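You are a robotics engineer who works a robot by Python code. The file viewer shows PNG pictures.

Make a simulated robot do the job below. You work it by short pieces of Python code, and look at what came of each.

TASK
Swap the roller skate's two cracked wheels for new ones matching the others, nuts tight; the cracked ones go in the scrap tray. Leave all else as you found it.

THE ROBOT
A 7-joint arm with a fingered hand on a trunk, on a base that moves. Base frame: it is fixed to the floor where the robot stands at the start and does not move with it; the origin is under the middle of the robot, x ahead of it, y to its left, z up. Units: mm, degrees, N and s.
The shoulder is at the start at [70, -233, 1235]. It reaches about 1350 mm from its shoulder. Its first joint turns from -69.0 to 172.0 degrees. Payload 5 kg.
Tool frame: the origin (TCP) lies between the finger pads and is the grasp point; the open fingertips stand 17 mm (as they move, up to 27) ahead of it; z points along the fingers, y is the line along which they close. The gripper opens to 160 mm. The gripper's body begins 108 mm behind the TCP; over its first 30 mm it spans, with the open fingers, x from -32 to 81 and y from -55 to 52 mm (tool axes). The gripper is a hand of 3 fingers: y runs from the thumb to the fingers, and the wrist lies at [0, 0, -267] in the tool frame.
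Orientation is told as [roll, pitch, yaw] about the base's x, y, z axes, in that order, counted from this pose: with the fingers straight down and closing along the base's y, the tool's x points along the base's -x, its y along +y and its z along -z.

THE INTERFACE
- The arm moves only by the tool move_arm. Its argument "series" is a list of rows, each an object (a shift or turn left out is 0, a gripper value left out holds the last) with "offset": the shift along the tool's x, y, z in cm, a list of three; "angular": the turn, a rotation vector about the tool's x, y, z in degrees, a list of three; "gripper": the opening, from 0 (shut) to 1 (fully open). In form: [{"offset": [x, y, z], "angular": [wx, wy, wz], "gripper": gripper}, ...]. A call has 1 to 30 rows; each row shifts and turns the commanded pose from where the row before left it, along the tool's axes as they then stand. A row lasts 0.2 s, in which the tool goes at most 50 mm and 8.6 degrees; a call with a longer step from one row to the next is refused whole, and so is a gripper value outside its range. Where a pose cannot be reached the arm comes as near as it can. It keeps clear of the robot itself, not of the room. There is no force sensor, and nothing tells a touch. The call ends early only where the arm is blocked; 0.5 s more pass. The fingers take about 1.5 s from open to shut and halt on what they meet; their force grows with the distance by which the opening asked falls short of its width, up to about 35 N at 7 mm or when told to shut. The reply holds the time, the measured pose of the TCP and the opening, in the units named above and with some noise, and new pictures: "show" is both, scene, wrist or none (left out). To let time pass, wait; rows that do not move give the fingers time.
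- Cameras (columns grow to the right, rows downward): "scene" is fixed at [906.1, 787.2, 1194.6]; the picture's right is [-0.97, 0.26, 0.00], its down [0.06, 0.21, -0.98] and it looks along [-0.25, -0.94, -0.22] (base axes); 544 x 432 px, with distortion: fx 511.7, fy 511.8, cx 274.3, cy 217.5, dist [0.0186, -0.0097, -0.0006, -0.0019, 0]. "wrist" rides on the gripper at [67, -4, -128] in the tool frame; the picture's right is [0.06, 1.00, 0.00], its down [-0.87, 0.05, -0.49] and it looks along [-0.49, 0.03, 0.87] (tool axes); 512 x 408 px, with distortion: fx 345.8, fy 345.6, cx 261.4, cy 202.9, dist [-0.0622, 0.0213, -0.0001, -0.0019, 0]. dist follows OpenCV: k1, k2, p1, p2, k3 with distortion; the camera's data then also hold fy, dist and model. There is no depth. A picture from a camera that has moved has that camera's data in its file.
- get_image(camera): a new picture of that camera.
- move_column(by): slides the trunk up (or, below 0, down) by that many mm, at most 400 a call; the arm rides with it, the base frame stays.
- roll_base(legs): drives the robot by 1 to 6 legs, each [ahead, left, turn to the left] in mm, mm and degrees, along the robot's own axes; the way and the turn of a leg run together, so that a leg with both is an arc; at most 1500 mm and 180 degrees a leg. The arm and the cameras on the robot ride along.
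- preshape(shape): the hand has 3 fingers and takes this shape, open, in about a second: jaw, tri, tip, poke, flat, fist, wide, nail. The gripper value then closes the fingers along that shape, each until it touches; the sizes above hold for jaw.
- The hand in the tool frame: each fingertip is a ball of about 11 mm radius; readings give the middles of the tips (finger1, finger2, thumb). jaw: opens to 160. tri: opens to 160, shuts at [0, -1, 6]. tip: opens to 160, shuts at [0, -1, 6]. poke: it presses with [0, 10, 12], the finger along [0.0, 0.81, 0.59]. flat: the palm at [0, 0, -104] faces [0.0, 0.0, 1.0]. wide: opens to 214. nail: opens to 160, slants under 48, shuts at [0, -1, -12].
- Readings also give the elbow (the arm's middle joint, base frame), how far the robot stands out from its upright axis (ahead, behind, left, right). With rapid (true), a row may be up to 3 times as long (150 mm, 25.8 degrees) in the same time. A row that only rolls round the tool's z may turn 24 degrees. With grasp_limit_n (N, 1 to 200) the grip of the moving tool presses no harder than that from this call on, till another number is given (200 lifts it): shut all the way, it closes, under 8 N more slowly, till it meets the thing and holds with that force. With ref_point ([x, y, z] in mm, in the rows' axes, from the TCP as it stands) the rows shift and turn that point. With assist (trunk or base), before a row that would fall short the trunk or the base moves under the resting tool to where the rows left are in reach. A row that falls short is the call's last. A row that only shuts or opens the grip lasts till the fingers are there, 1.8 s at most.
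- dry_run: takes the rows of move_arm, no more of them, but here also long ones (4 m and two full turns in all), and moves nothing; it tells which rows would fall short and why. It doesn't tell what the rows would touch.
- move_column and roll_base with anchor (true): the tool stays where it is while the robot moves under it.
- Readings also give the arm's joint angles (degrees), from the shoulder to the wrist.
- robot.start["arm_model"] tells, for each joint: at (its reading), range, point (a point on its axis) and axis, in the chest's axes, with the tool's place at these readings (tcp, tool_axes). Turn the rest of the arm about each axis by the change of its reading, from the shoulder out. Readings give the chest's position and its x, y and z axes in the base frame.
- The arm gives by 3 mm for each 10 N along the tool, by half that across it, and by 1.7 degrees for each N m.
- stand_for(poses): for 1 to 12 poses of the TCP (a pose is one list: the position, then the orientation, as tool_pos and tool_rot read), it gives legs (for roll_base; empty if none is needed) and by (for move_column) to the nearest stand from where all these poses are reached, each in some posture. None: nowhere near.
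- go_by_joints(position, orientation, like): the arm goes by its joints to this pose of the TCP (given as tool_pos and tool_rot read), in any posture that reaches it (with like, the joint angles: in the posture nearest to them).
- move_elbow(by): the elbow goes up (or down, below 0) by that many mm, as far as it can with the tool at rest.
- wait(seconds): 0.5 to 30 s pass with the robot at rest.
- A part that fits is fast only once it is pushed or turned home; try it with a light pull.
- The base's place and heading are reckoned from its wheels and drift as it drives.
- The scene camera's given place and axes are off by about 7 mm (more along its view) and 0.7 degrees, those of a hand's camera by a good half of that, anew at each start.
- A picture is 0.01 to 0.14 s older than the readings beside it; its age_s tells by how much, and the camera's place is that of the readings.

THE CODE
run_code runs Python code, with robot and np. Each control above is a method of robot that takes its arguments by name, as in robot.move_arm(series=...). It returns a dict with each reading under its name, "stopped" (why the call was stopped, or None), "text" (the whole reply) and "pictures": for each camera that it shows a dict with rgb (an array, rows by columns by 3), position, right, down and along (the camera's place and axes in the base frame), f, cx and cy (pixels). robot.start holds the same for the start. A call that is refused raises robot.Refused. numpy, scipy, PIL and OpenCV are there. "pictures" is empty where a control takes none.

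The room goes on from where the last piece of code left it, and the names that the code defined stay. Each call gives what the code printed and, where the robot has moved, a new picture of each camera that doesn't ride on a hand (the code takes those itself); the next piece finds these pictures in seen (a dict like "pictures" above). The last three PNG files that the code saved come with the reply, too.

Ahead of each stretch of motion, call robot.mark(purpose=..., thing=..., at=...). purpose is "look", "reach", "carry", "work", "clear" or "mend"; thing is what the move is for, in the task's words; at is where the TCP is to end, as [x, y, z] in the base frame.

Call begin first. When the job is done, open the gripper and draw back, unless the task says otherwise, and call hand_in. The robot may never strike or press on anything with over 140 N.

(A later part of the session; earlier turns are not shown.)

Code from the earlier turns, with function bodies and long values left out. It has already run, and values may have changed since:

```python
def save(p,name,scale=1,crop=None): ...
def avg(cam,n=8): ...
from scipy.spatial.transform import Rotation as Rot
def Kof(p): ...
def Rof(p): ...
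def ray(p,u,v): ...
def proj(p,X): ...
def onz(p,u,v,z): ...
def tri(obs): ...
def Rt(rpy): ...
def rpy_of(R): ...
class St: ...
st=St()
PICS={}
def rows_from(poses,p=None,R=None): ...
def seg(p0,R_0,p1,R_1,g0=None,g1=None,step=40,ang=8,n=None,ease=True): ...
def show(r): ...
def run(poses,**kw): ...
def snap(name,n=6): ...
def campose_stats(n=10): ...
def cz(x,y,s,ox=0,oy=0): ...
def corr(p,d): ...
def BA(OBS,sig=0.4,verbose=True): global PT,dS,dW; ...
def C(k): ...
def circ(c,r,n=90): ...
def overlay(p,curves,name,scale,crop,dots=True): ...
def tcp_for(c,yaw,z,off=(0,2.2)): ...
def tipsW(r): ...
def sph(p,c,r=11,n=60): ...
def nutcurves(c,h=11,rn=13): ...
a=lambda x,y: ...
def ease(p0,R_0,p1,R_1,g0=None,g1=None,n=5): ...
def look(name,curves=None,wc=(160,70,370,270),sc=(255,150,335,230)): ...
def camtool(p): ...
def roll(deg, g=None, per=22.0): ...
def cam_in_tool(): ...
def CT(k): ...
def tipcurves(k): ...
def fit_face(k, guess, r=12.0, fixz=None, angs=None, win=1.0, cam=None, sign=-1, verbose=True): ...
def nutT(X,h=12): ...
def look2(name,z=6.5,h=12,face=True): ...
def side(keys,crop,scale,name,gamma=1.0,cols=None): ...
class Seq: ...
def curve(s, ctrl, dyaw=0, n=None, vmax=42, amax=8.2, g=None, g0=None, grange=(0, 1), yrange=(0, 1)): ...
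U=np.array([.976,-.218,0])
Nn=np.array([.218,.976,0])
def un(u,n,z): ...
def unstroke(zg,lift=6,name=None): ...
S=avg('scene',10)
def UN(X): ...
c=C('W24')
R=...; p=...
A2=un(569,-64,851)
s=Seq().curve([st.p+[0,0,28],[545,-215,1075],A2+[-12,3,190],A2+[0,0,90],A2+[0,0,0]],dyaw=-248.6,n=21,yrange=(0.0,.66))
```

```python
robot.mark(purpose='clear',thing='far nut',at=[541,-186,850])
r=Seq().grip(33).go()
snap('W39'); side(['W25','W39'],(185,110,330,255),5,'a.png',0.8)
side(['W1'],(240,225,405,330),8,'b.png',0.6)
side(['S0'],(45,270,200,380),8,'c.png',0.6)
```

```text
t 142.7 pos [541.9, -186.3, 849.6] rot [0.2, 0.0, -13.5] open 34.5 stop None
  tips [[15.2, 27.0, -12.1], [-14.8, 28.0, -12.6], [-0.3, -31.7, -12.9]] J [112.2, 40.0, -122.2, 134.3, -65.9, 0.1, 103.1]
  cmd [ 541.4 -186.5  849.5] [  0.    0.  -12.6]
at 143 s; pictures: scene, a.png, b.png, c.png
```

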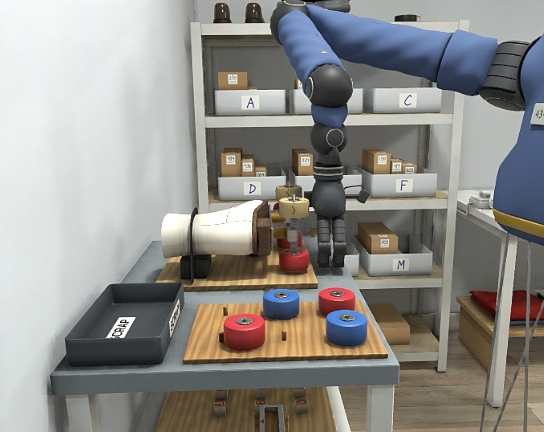

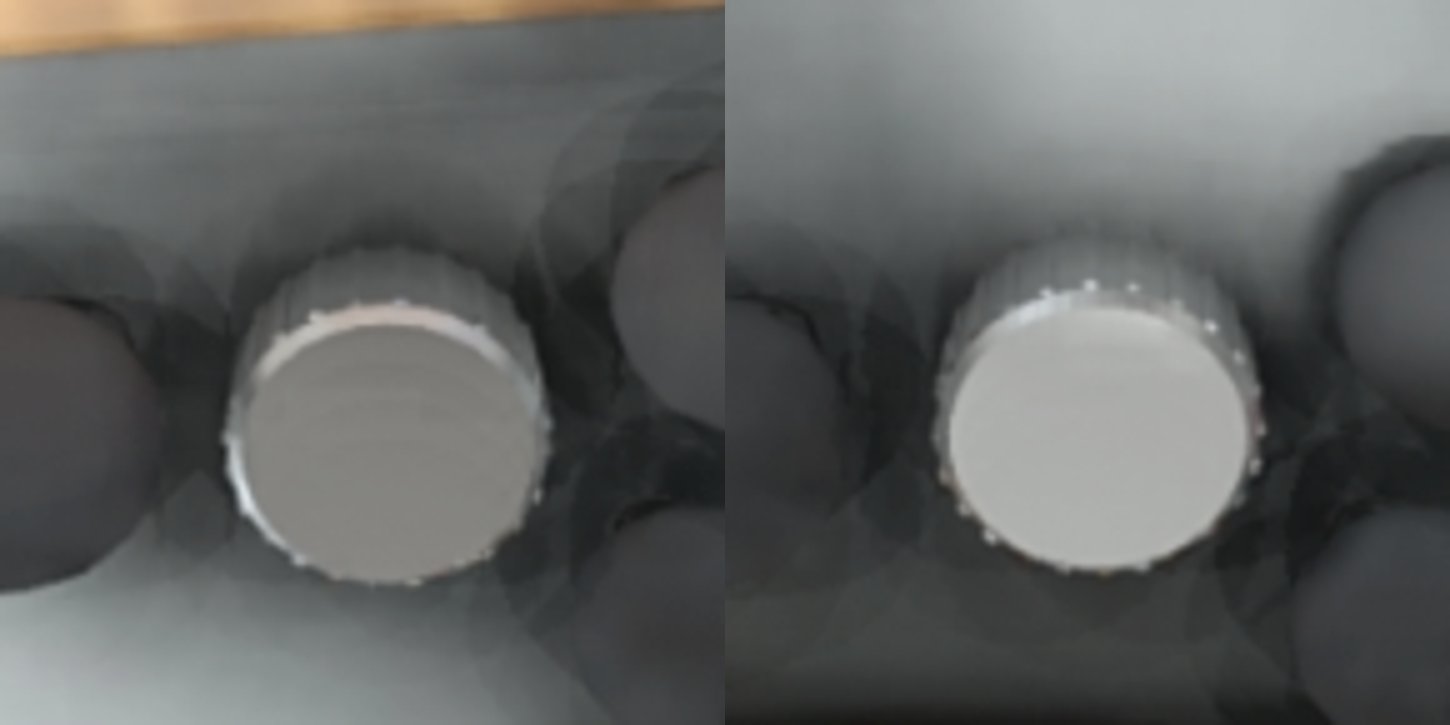

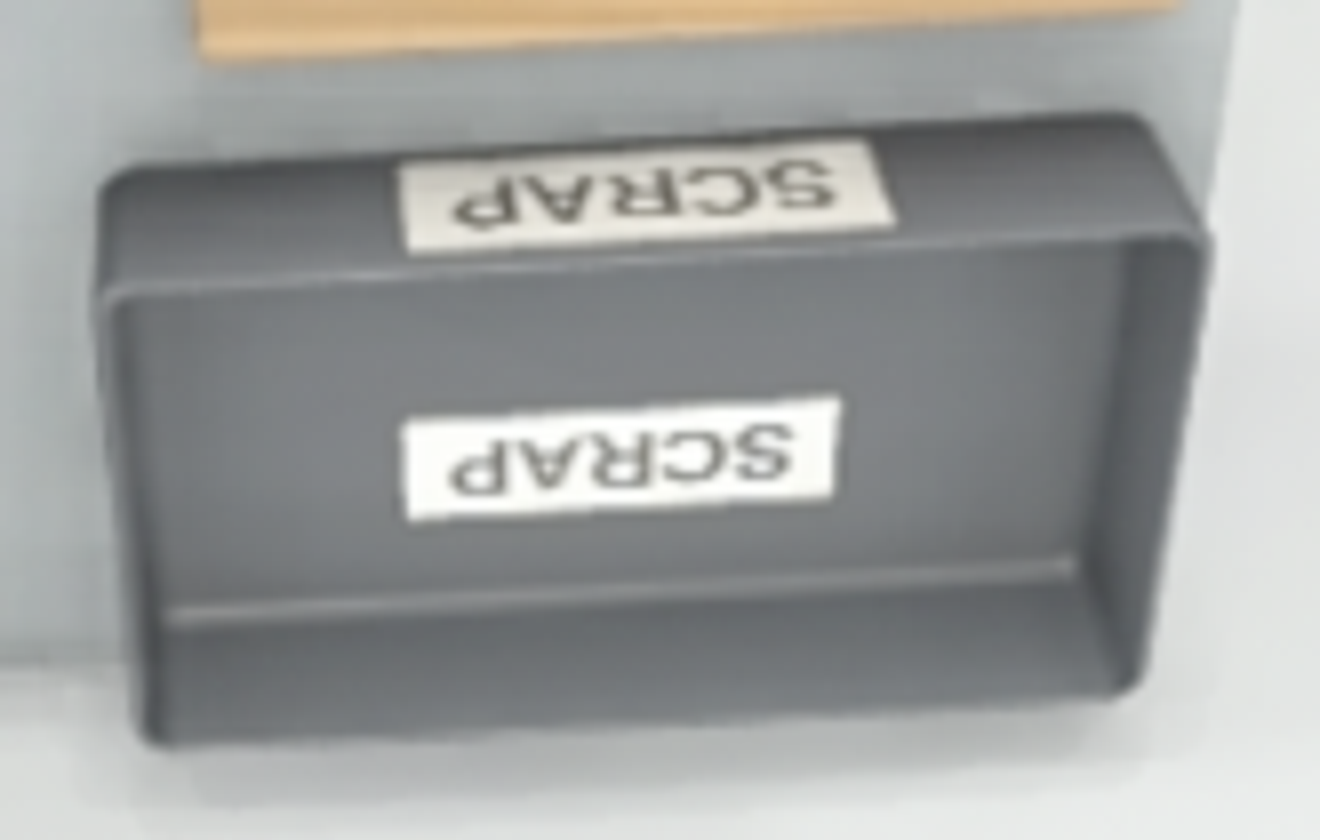

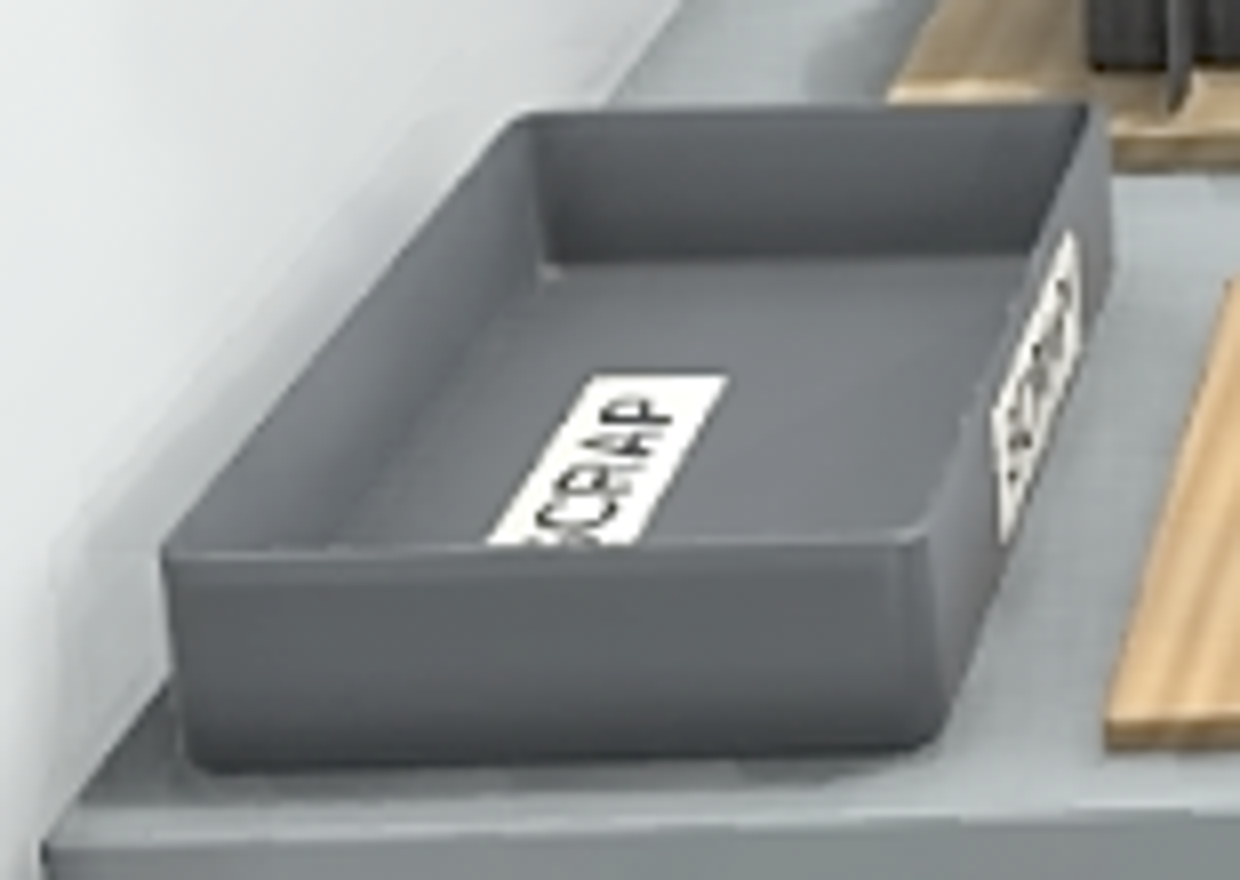

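```python
cw,cs=C('W1'),C('S0')
w=lambda x,y:cz(x,y,8,240,225); sc=lambda x,y:cz(x,y,8,45,270)
for a,b in [((112,298),(1092,106)),((1200,240),(925,537)),((1135,688),(168,553)),((150,742),(520,120)),((404,423),(726,376)),((408,521),(592,376))]:
    X,e=tri([(cw,*w(*a)),(cs,*sc(*b))]); print(UN(X),np.round(e,1))
print('table back',UN(onz(cs,*sc(42,848),853)),UN(onz(cs,*sc(680,0),853)),UN(onz(cw,*w(60,668),853)))
c=C('W0')
print('skirting',UN(onz(c,*cz(450,300,2),0)),UN(onz(c,*cz(630,347,2),0)))
for z in (60,80,100): print(UN(onz(c,*cz(450,323,2),z)),UN(onz(c,*cz(630,372,2),z)))
print('redA',UN(PT['redA']),'redB',UN(PT['redB']),'blueA',UN(PT['blueA']),'blueB',UN(PT['blueB']),UN(PT['peg1']),UN(PT['peg2']))
```

```text
[844.8 143.6 890.5] [0.5 0.5]
[843.8 345.7 890.8] [1.8 1.8]
[962.6 346.9 891. ] [0.1 0.1]
[963.7 142.4 889.6] [0.3 0.3]
[910.4 198.9 855.4] [0.3 0.3]
[936.7 199.1 856.4] [0.5 0.5]
table back [976.9 370.8 853. ] [978.1 -46.3 853. ] [979.3 121.1 853. ]
skirting [976. 373.   0.] [972.2 762.    0. ]
[999.5 384.3  60. ] [1001.8  764.4   60. ]
[990.9 384.2  80. ] [993.3 758.3  80. ]
[982.4 384.1 100. ] [984.7 752.3 100. ]
redA [591.7 209.5 891.7] redB [735.2 304.4 891.2] blueA [591.8 301.5 891.6] blueB [679.6 209.4 891.4] [679.6 301.4 872.3] [767.  209.5 871.7]
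at 143 s; pictures: none, as the robot has not moved
```

```python
AX1=np.array([633.6,-128.2,0]); AX2=np.array([599.0,-281.0,0])
def Z(z): return np.array([0,0,z],float)
robot.mark(purpose='reach',thing='near cracked wheel',at=[633,-129,995])
yv=st.R[:,1]
G1=AX1-yv*0.5
s=Seq().curve([st.p+Z(110),st.p+Z(205)+[3,2,0],G1+Z(1062)+[-35,-20,0],G1+Z(1050)])
r=s.go()
r=robot.preshape(shape='jaw'); st.last=r
r=Seq().to(G1+Z(997),n=6,g0=160,g=76).go()
look2('40')
side(['W40'],(110,50,410,310),3.5,'a.png',0.8)
side(['S40'],(245,160,345,240),10,'c.png',0.6)
```

```text
t 145.1 pos [635.5, -128.8, 1049.5] rot [0.2, 0.3, -13.5] open 33.7 stop None
  tips [[15.2, 27.0, -12.1], [-14.8, 28.0, -12.6], [0.2, -28.9, -12.6]] J [129.0, 32.6, -117.9, 121.5, -68.7, 24.6, 99.1]
  cmd [ 633.5 -128.7 1050. ] [  0.    0.  -12.6]
t 147.7 pos [635.9, -129.7, 995.8] rot [0.3, 0.0, -13.5] open 87.8 stop None
  tips [[15.0, 50.5, 6.0], [-15.3, 49.7, 5.8], [0.3, -57.1, 4.9]] J [124.9, 32.4, -119.4, 122.5, -66.6, 19.3, 100.1]
  cmd [ 633.5 -128.7  997. ] [  0.    0.  -12.6]
camtool [ 635.1 -128.7  996.8] [  0.    0.1 -13.5]
at 148 s; pictures: scene, a.png, c.png
```

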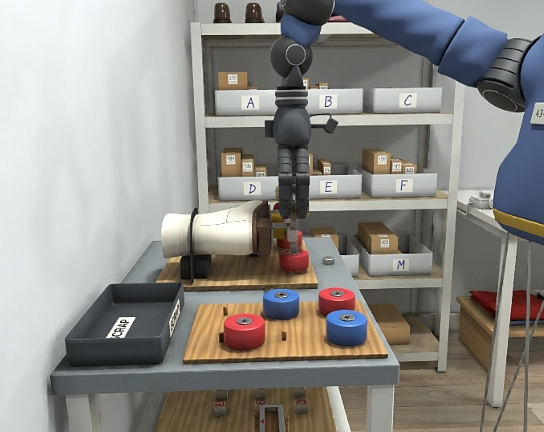

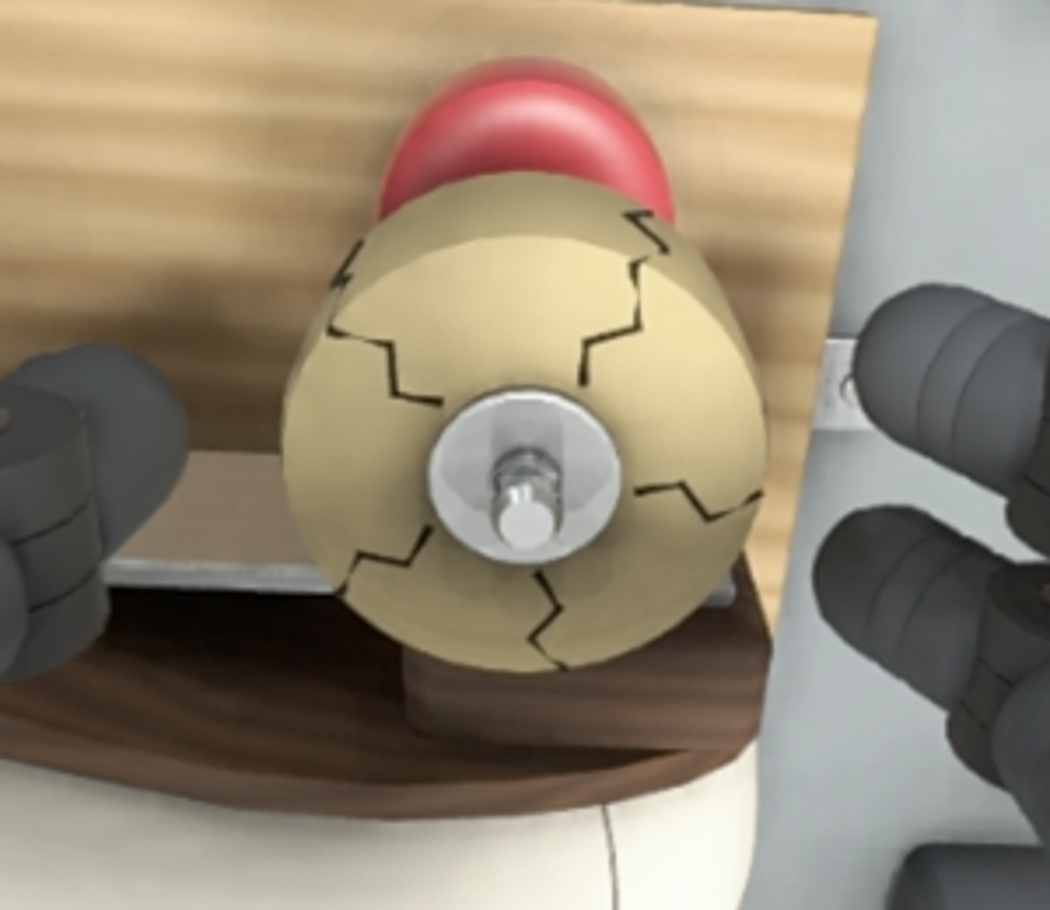

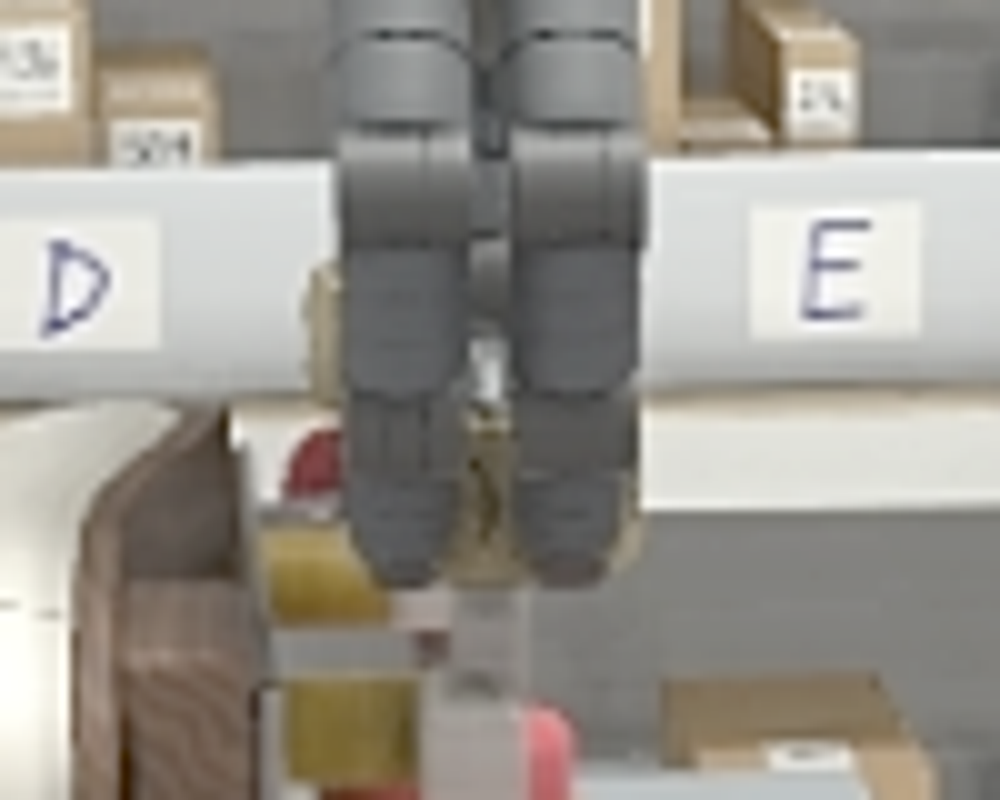

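```python
st.R=Rt([0,0,-13.5]); st.p=np.array([635.7,-129.6,997.0])
k='W40'; c=CT(k)
for z in (-5,-7.5,-10):
    L=onz(c,*cz(429,477,3.5,110,50),z);Rr=onz(c,*cz(622,477,3.5,110,50),z);T=onz(c,*cz(525,389,3.5,110,50),z);B=onz(c,*cz(525,565,3.5,110,50),z)
    WL=onz(c,*cz(282,450,3.5,110,50),z+3);WR=onz(c,*cz(768,450,3.5,110,50),z+3)
    print(z,(L+Rr)/2,(T+B)/2,np.linalg.norm(L-Rr),np.linalg.norm(T-B),np.linalg.norm(WL-WR))
Xb=fit_face(k,(T+B)/2*[1,1,0]+[0,0,-8],r=11.5,fixz=-8,win=1.2,sign=-1)
for z in (-14,-16,-18,-20): print(z,onz(c,*cz(526,524,3.5,110,50),z))
overlay(c,[circ(Xb,11.5),circ(Xb,4),circ(Xb-[0,0,9],3.2),circ(Xb+[0,0,3],29)],'a.png',7,(180,100,340,250))
```

```text
-5 [ 2.7 -0.2 -5. ] [ 2.2 -0.2 -5. ] 22.693953908411103 23.15833807693599 57.910464087102014
-7.5 [ 3.9 -0.2 -7.5] [ 3.5 -0.3 -7.5] 22.24869791469651 22.703970853188224 56.8003947142116
-10 [  5.2  -0.3 -10. ] [  4.7  -0.3 -10. ] 21.80344192098191 22.24960362944045 55.690325341321184
W40 [3.87, -0.24, -8.0] 60 0.14
-14 [  1.3   0.  -14. ]
-16 [  2.4  -0.1 -16. ]
-18 [  3.5  -0.1 -18. ]
-20 [  4.6  -0.2 -20. ]
at 148 s; pictures: a.png
```

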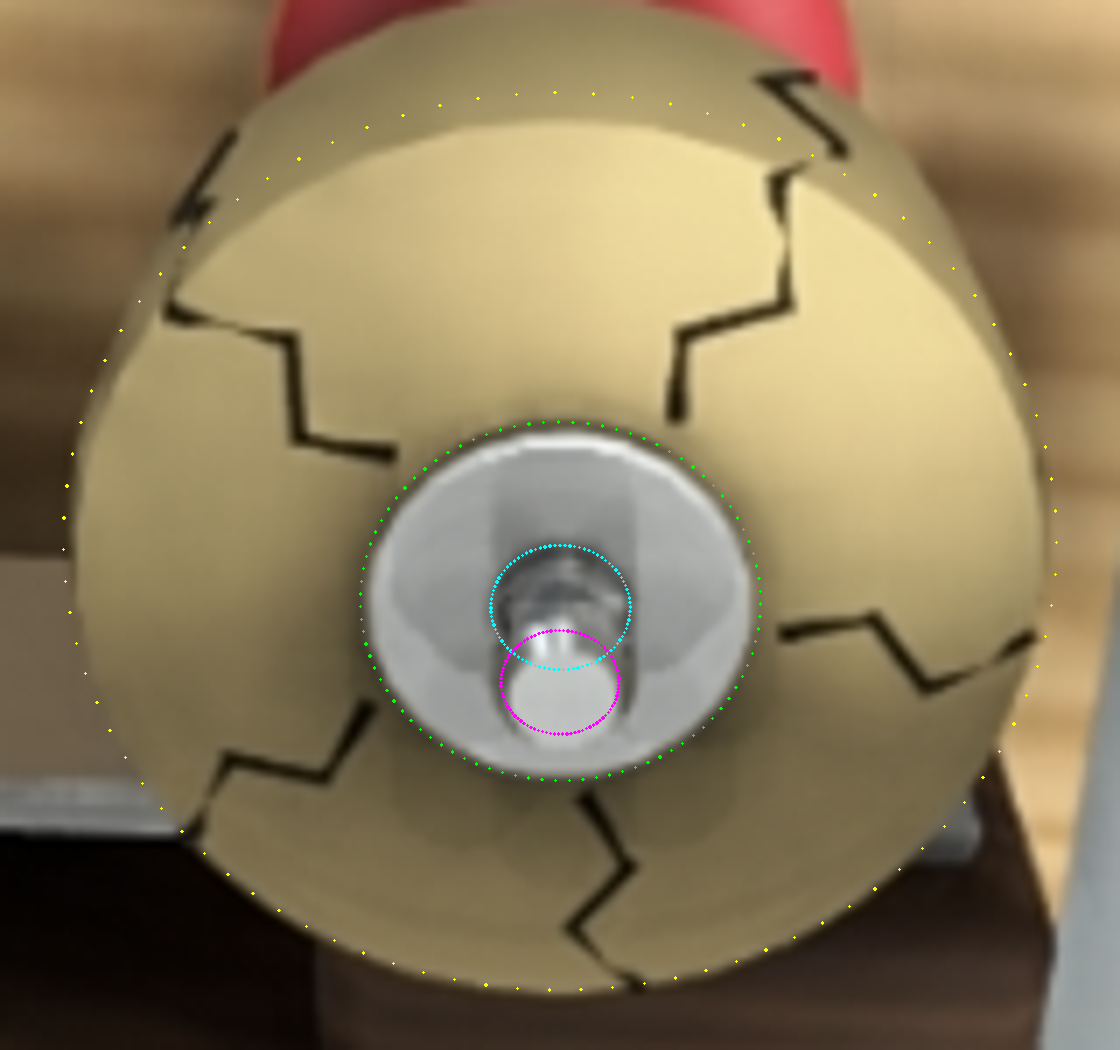

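```python
p=st.p+st.R@np.array([2.4,0.4,-2.5])
r=Seq().to(p,n=2,g=66).grip(0).rest(2).go()
snap('W41')
robot.mark(purpose='carry',thing='near cracked wheel, to the scrap tray',at=un(884,206,886).round().tolist())
r=Seq().dz(54,n=6).go()
look2('42')
side(['W41','W42'],(150,70,370,290),3.4,'a.png',0.8)
side(['S42'],(245,140,345,240),9,'c.png',0.6)
```

```text
t 149.7 pos [634.2, -127.5, 997.9] rot [0.3, 0.0, -13.5] open 47.3 stop None
  tips [[15.4, 33.1, 5.2], [-14.8, 31.9, 5.8], [-0.2, -36.6, 4.3]] J [125.1, 32.4, -119.2, 122.8, -66.7, 19.5, 100.4]
  cmd [ 633.5 -128.7  999.5] [  0.    0.  -13.5]
t 151.2 pos [632.2, -126.5, 1052.5] rot [0.4, 0.0, -13.5] open 47.2 stop None
  tips [[15.4, 33.1, 5.2], [-14.8, 31.9, 5.8], [-0.2, -36.6, 4.3]] J [129.1, 32.8, -117.3, 122.1, -68.9, 24.6, 99.6]
  cmd [ 633.5 -128.7 1053.5] [  0.    0.  -13.5]
camtool [ 630.6 -126.7 1052. ] [  0.2  -0.  -13.5]
at 151 s; pictures: scene, a.png, c.png
```

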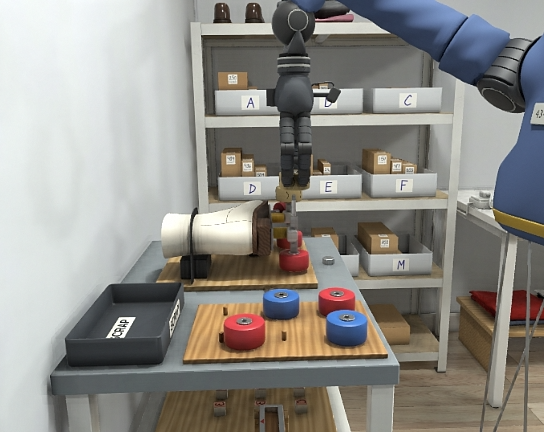

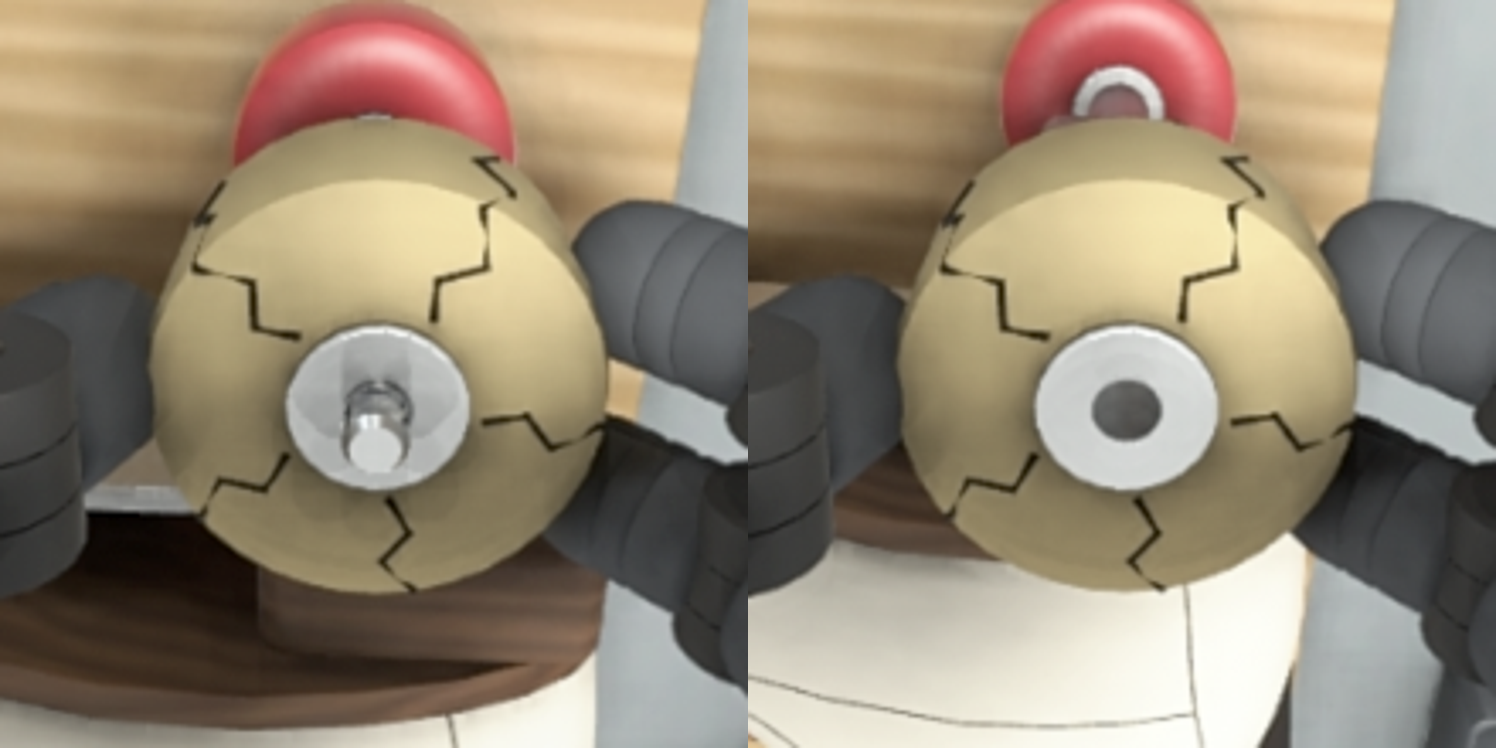

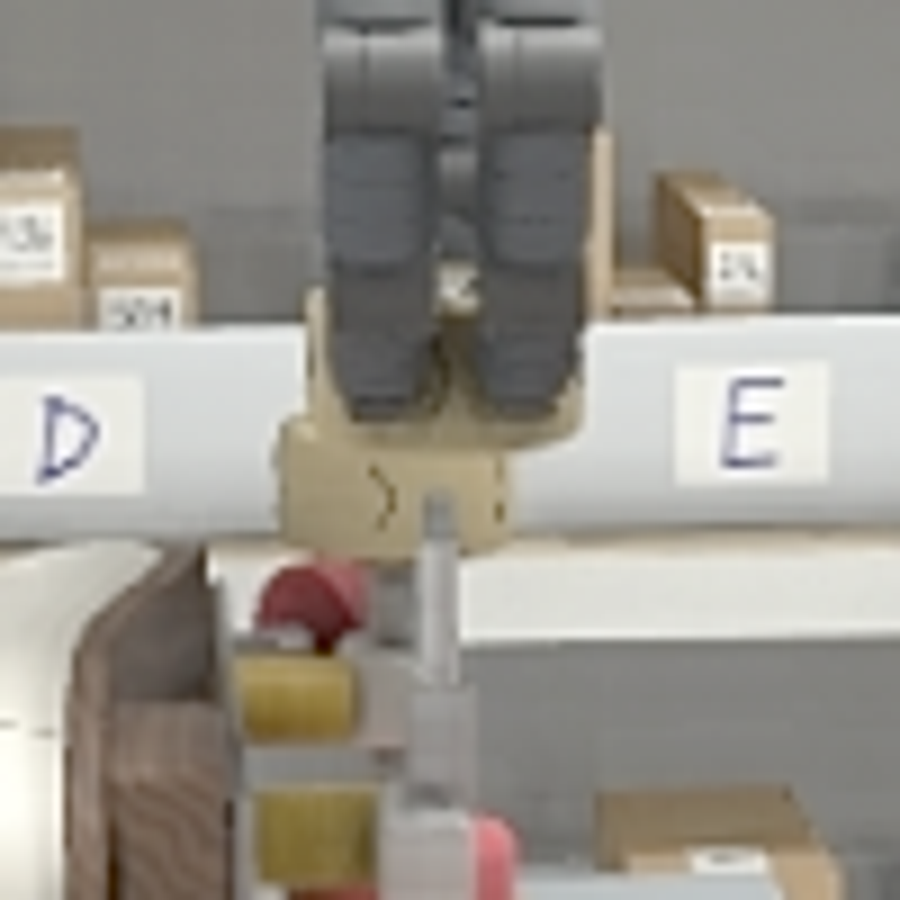

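```python
T1=un(885,208,0)
s=Seq().curve([st.p+[25,45,12],T1+Z(1050)+[-40,0,0],T1+Z(960),T1+Z(882)])
p=st.p.copy();R=st.R.copy()
for q in s.rows:
    p=p+R@np.array(q['offset'])*10; print(UN(p))
d=robot.dry_run(series=s.rows)['text']; print(d)
if d.startswith('every row'):
    r=s.go()
    look2('43')
    side(['W43'],(0,0,512,408),2.2,'a.png',0.7)
    side(['S43'],(45,200,245,380),5,'c.png',0.6)
```

```text
[ 648.1   17.8 1054.7]
[ 655.8   32.8 1057.2]
[ 672.7   55.5 1058.9]
[ 699.4   83.  1058.1]
[ 729.3  108.9 1054.5]
[ 760.4  133.  1048.2]
[ 791.8  155.3 1038.7]
[ 822.8  175.6 1024.3]
[ 850.9  192.3 1001.8]
[871.3 202.6 969.6]
[881.4 206.9 932.9]
[884.5 207.9 904.7]
[885.1 208.  887.7]
[885.1 208.  882. ]
every row is in reach
fingertips at the last pose, as now bent (base frame): [[902.0, 47.0, 876.0], [931.0, 39.0, 876.0], [900.0, -24.0, 878.0]]
t 154.5 pos [908.7, 12.4, 881.8] rot [0.3, 0.0, -13.5] open 47.2 stop None
  tips [[15.4, 33.1, 5.2], [-14.8, 31.9, 5.8], [-0.2, -36.6, 4.3]] J [109.1, 7.1, -125.9, 74.5, -62.0, 26.5, 81.6]
  cmd [909.1  10.1 882. ] [  0.    0.  -13.5]
camtool [907.7  13.2 882.2] [  0.1   0.  -13.5]
at 154 s; pictures: scene, a.png, c.png
```

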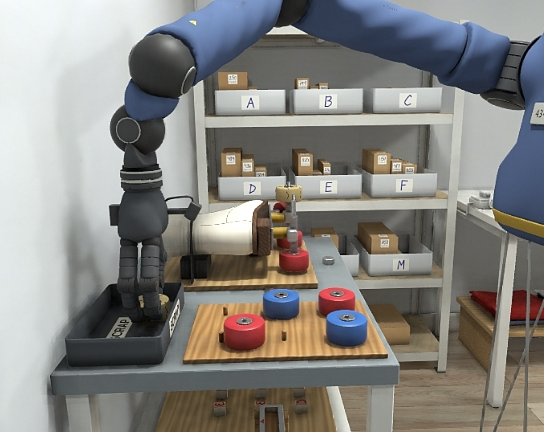

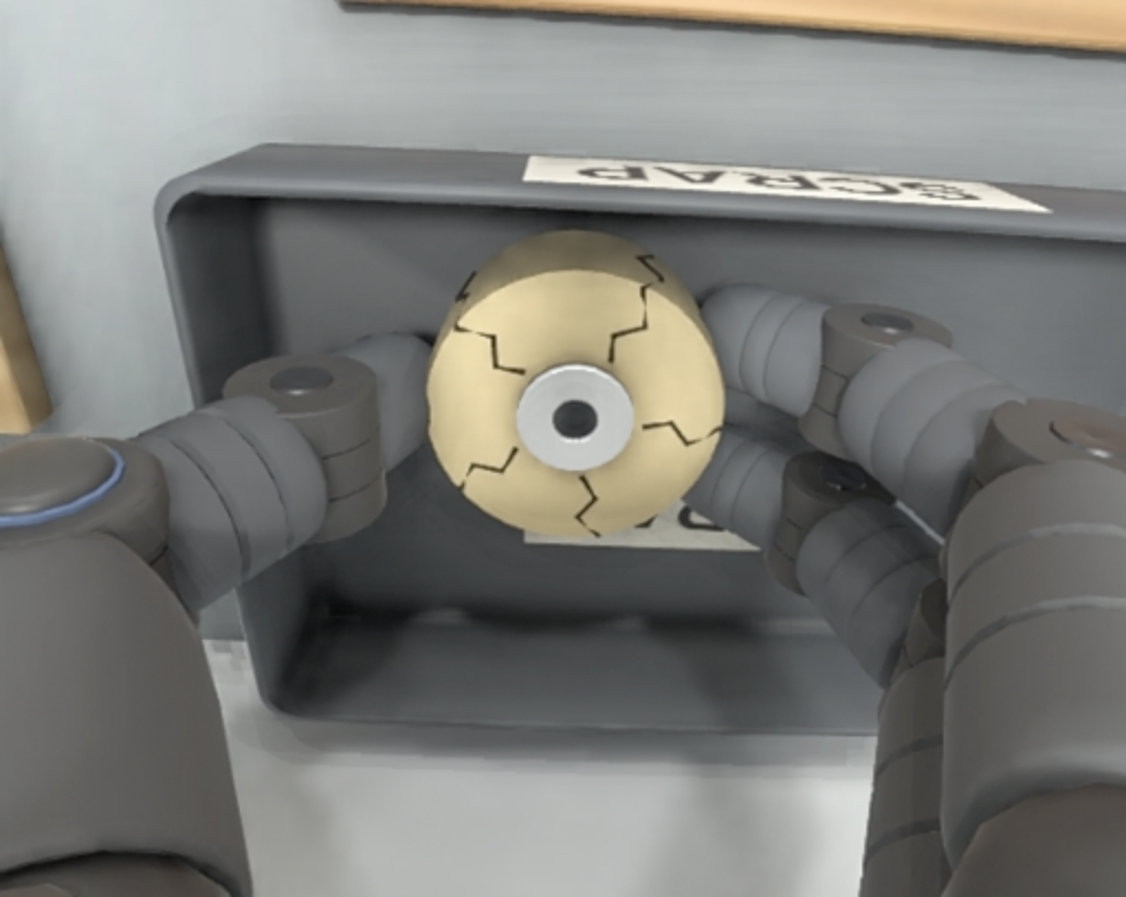

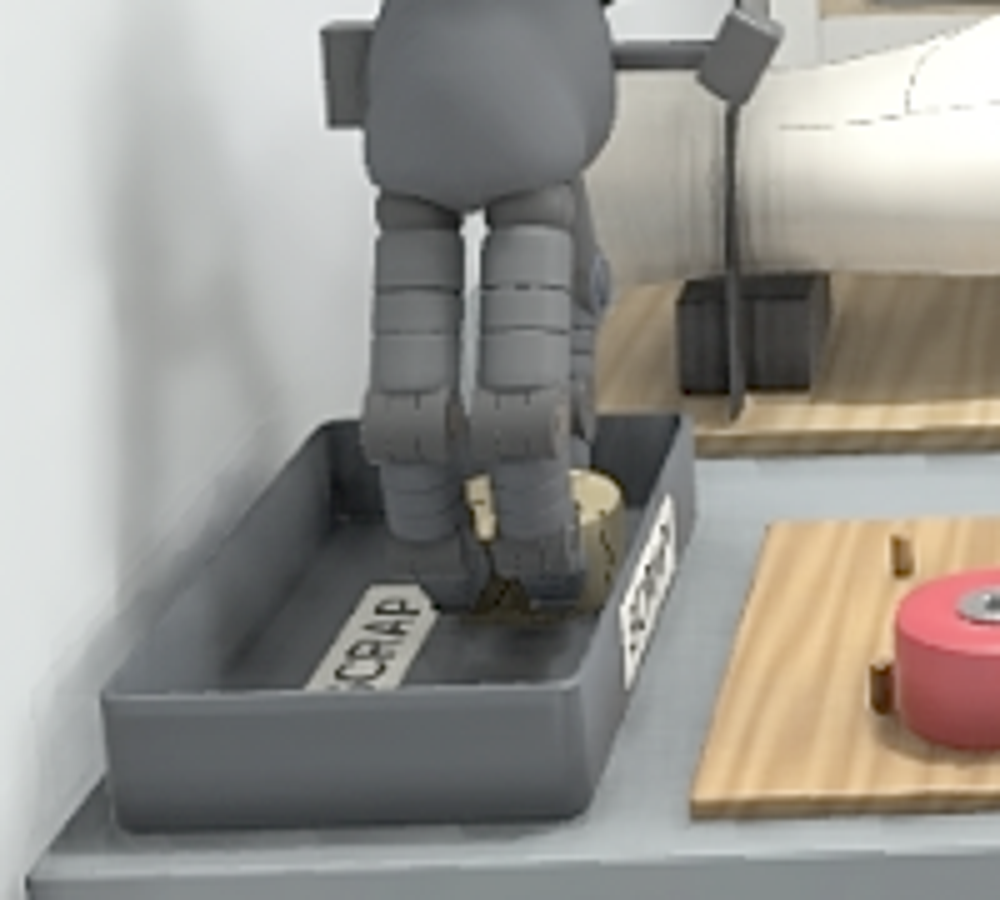

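```python
robot.mark(purpose='clear',thing='near cracked wheel',at=(T1+Z(950)).round().tolist())
r=Seq().dz(-1.5).grip(64).go()
RB=PT['redB']*[1,1,0]+[0.5,-1,0]
robot.mark(purpose='reach',thing='new red wheel',at=(RB+Z(883)).round().tolist())
s=Seq().curve([st.p+Z(60),st.p+Z(90)+[-10,10,0],RB+Z(975)+[10,-10,0],RB+Z(930)],g=76,g0=64,grange=(.35,.8))
r=s.go()
look2('44')
side(['W44'],(0,0,512,408),2.2,'a.png',0.7)
side(['S44'],(45,200,345,380),4,'c.png',0.6)
```

```text
t 155.8 pos [909.7, 11.5, 880.5] rot [0.3, 0.0, -13.5] open 63.9 stop None
  tips [[14.9, 41.8, 6.0], [-15.1, 41.8, 6.8], [-0.3, -43.8, 4.2]] J [109.0, 7.1, -126.0, 74.3, -61.9, 26.6, 81.5]
  cmd [909.1  10.1 880.5] [  0.    0.  -13.5]
t 158.0 pos [784.1, 136.4, 931.0] rot [0.2, 0.0, -13.5] open 75.0 stop None
  tips [[15.0, 47.6, 6.3], [-14.7, 48.1, 6.1], [-0.1, -49.5, 4.7]] J [112.7, 3.2, -117.1, 87.8, -65.0, 23.2, 97.9]
  cmd [784.3 135.8 930. ] [  0.    0.  -13.5]
camtool [783.5 137.6 931.1] [  0.   -0.  -13.5]
at 158 s; pictures: scene, a.png, c.png
```

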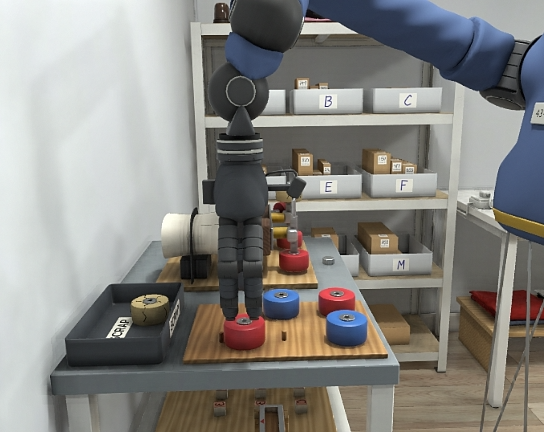

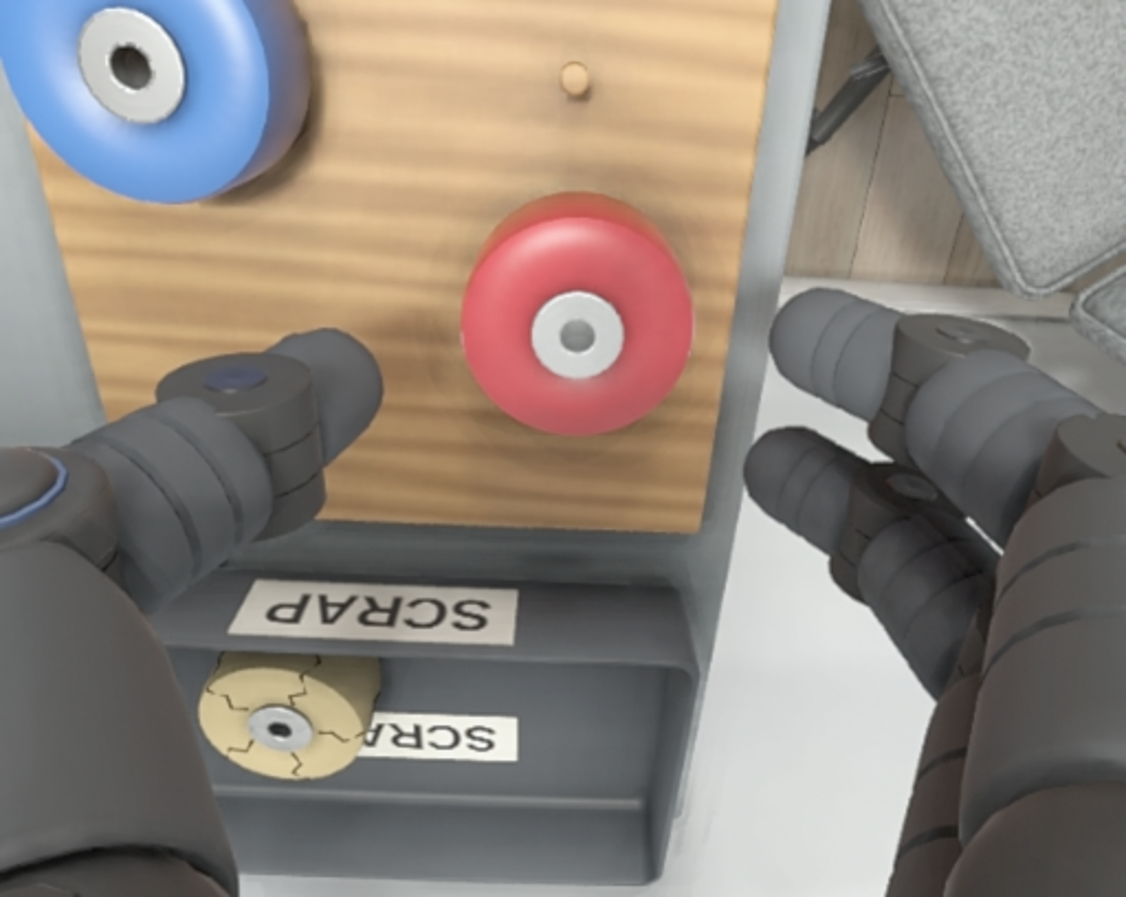

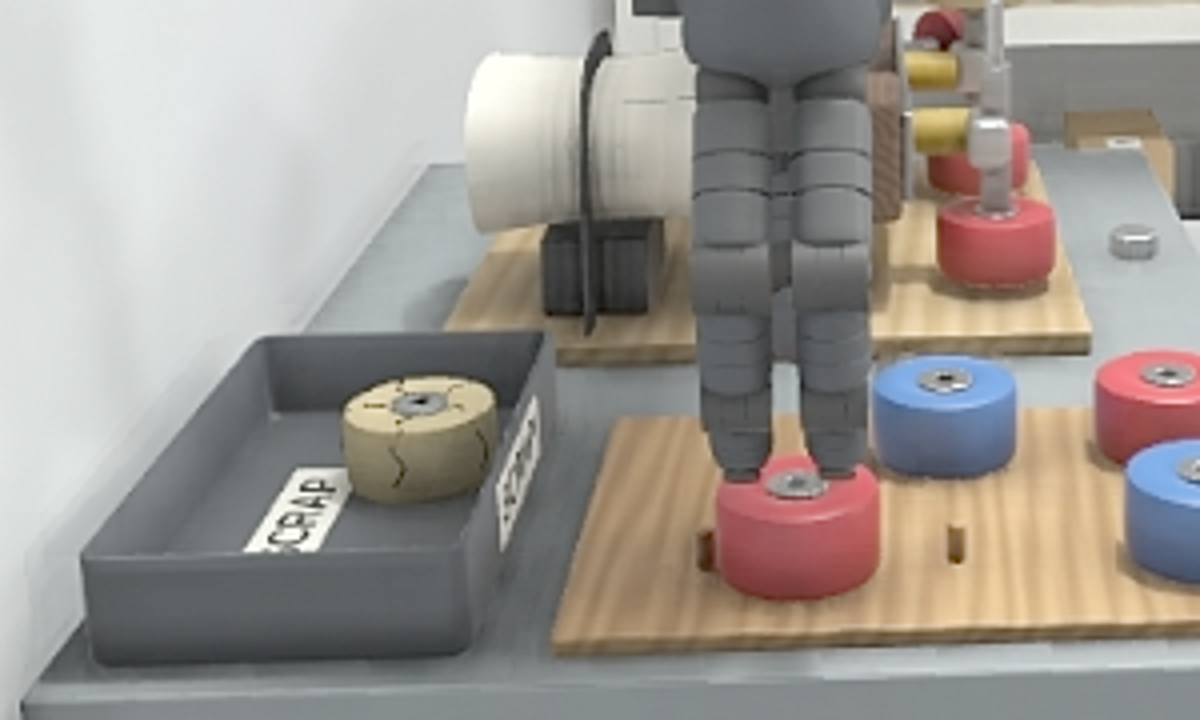

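```python
def bearing(k,u,v,z,fix=False):
    X=onz(CT(k),u,v,z); X=fit_face(k,X,r=11.1,fixz=z,win=1.5,verbose=False)
    return fit_face(k,X,r=11.1,fixz=z if fix else None,win=0.9)
B40=bearing('W40',*cz(525,477,3.5,110,50),-8)
B41=bearing('W41',*cz(377,408,3.4,150,70),-6.5)
B42=bearing('W42',*cz(377,408,3.4,150,70),-6.5)
B43=bearing('W43',*cz(575,418,2.2),-6.5)
B44=bearing('W44',*cz(577,335,2.2),41)
B44f=bearing('W44',*cz(577,335,2.2),41,True)
def mpose(k):
    p=PICS[k]; a,b=camtool(p); return (a+p['tool_pos'])/2, Rt((b+np.array(p['tool_rot']))/2)
for k,B in [('W40',B40),('W41',B41),('W42',B42),('W44',B44),('W44',B44f)]:
    p,R=mpose(k); print(k,p,p+R@B)
overlay(CT('W44'),[circ(B44,11.1),circ(B44+[0,0,3],28.3),circ(B44+[0,0,29],28.3)],'a.png',7,(200,75,330,210))
```

```text
W40 [3.08, -0.25, -6.87] 60 0.05
W41 [0.5, 0.39, -5.03] 60 0.06
W42 [0.52, 0.49, -5.04] 60 0.06
W43 [0.26, 0.56, -4.59] 60 0.08
W44 [-0.61, 1.2, 41.32] 60 0.06
W44 [-0.49, 1.19, 41.0] 60 0.06
W40 [ 635.5 -129.2  996.3] [ 632.5 -128.8 1003.2]
W41 [ 633.8 -127.8  998.5] [ 633.4 -127.3 1003.6]
W42 [ 631.4 -126.6 1052.3] [ 631.  -126.  1057.3]
W44 [783.8 137.  931.1] [784.7 138.1 889.7]
W44 [783.8 137.  931.1] [784.6 138.1 890.1]
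at 158 s; pictures: a.png
```

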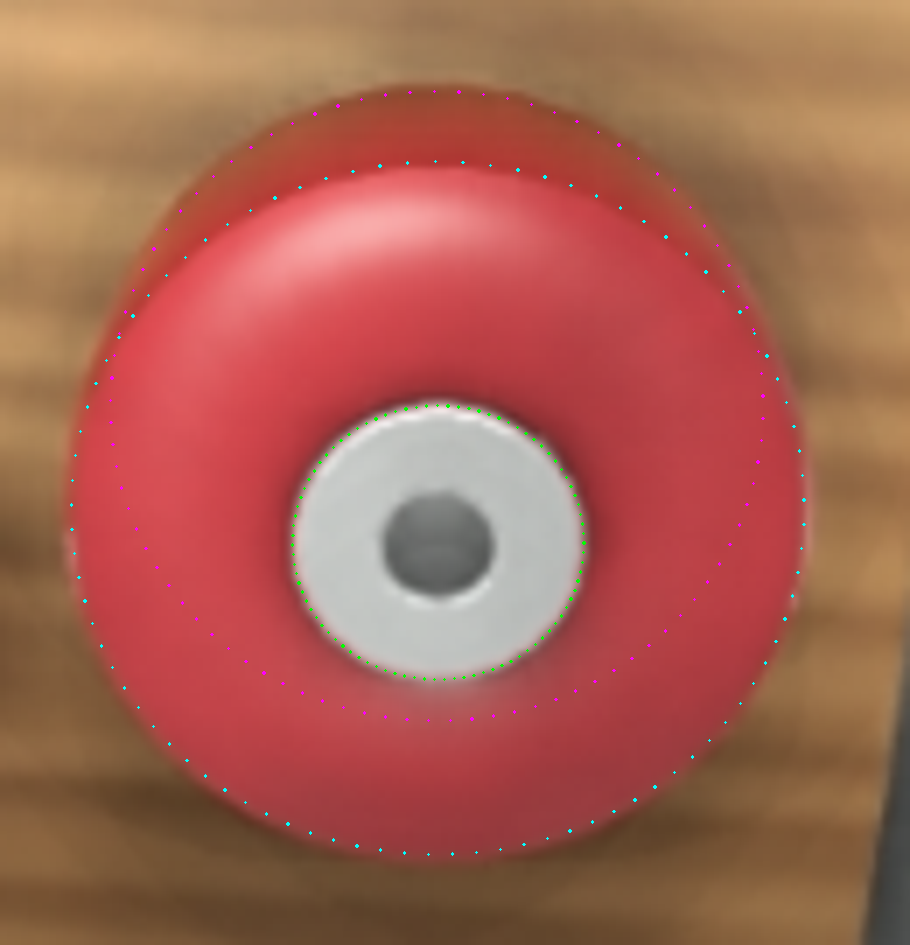

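```python
p=st.p+st.R@(B44-[0.5,0.4,-6.0])+[0,0,1.0]
r=Seq().to(p,n=5,g0=76,g=66).grip(0).rest(3).go()
snap('W45'); B45=bearing('W45',*cz(575,418,2.2),-6)
side(['W41','W45'],(150,70,370,290),3.4,'a.png',0.8)
```

```text
t 161.0 pos [783.8, 137.7, 883.4] rot [0.3, 0.0, -13.5] open 48.8 stop None
  tips [[14.7, 34.8, 6.3], [-14.7, 34.8, 4.7], [-0.5, -35.6, 4.8]] J [109.9, 2.6, -118.7, 87.3, -62.9, 20.8, 98.2]
  cmd [785.6 136.3 883.7] [  0.    0.  -13.5]
W45 [-0.56, 2.51, -5.88] 60 0.07
at 161 s; pictures: scene, a.png
```

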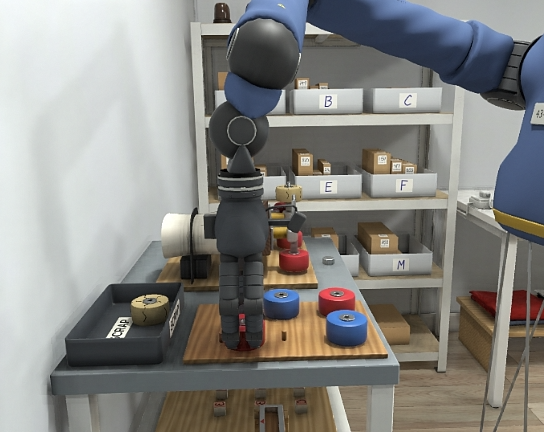

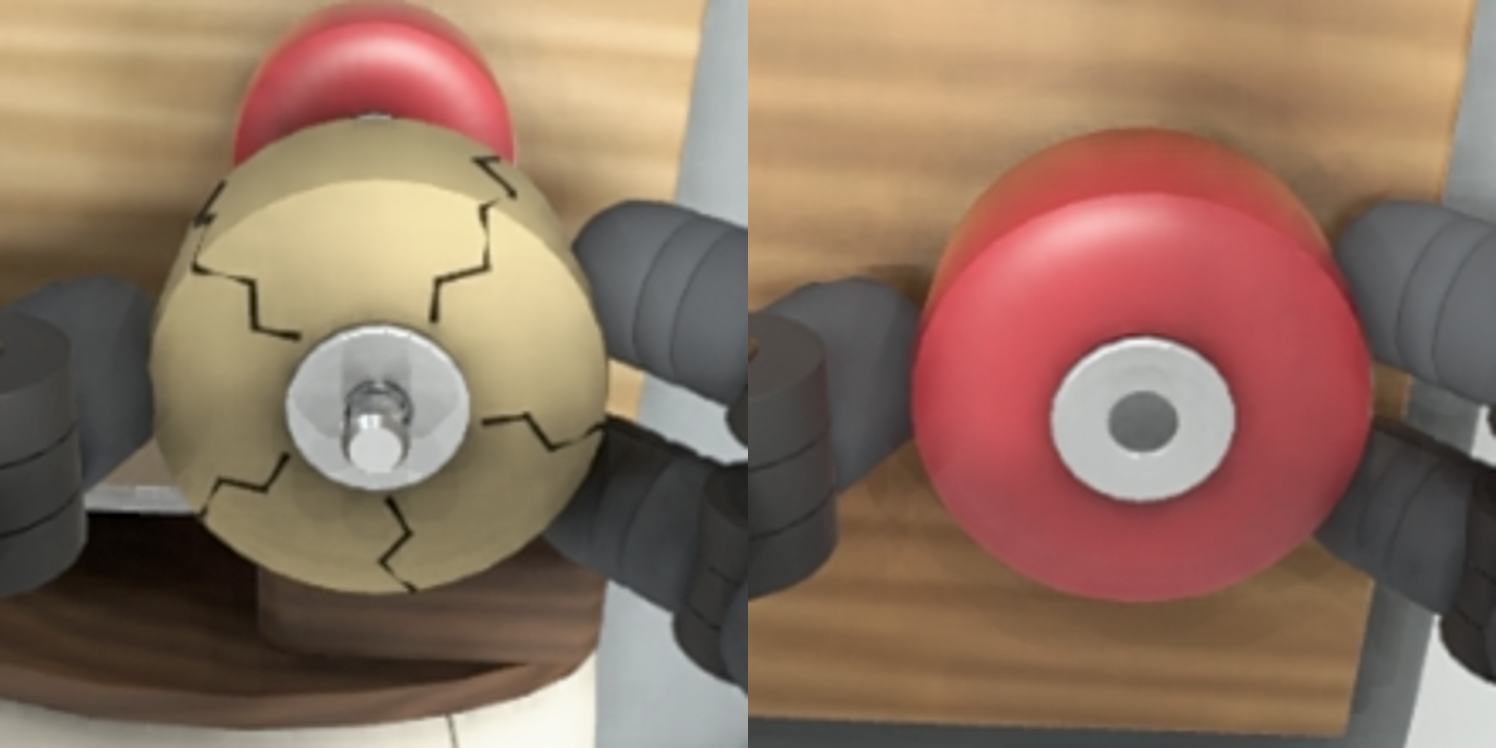

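```python
AX1t=np.array([633.2,-127.7,0])
H=AX1t-st.R@(B45*[1,1,0])+[0.3,-0.8,0]
robot.mark(purpose='carry',thing='new red wheel, onto the near axle',at=(H+Z(997)).round().tolist())
s=Seq().curve([st.p+Z(70),st.p+Z(185)+[-35,-50,0],H+Z(1085)+[20,35,0],H+Z(1046)],vmax=36)
p=st.p.copy();R=st.R.copy()
for q in s.rows:
    p=p+R@np.array(q['offset'])*10; print(UN(p))
r=s.rest(1).go()
look2('46'); B46=bearing('W46',*cz(590,425,2.2),-6)
p,R=mpose('W46'); print(p,p+R@B46)
side(['W42','W46'],(150,50,370,290),3.4,'a.png',0.8)
side(['S42','S46'],(265,160,325,230),12,'c.png',0.7)
```

```text
[737.  304.2 888.1]
[736.8 303.7 901.1]
[735.7 301.1 922.8]
[732.8 293.5 952.3]
[727.5 278.9 983.5]
[ 720.3  258.  1010.5]
[ 711.8  232.1 1032.2]
[ 702.6  202.6 1048.6]
[ 693.1  171.1 1060.3]
[ 683.4  138.4 1068.1]
[ 673.6  105.1 1071.8]
[ 663.9   71.6 1070.9]
[ 655.5   42.8 1064.9]
[ 649.8   23.6 1056.4]
[ 646.7   13.3 1048.9]
[ 645.7   10.2 1046. ]
t 164.6 pos [632.5, -131.5, 1046.0] rot [0.3, 0.0, -13.5] open 48.8 stop None
  tips [[14.7, 34.8, 6.3], [-14.7, 34.8, 4.7], [-0.5, -35.6, 4.8]] J [127.5, 33.6, -115.9, 122.2, -70.3, 23.6, 99.2]
  cmd [ 632.4 -130.8 1046. ] [  0.    0.  -13.5]
camtool [ 631.6 -129.4 1046.5] [  0.2   0.  -13.5]
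W46 [-0.73, 2.51, -5.94] 60 0.07
[ 632.1 -130.5 1046.2] [ 633.3 -128.2 1052.2]
at 165 s; pictures: scene, a.png, c.png
```

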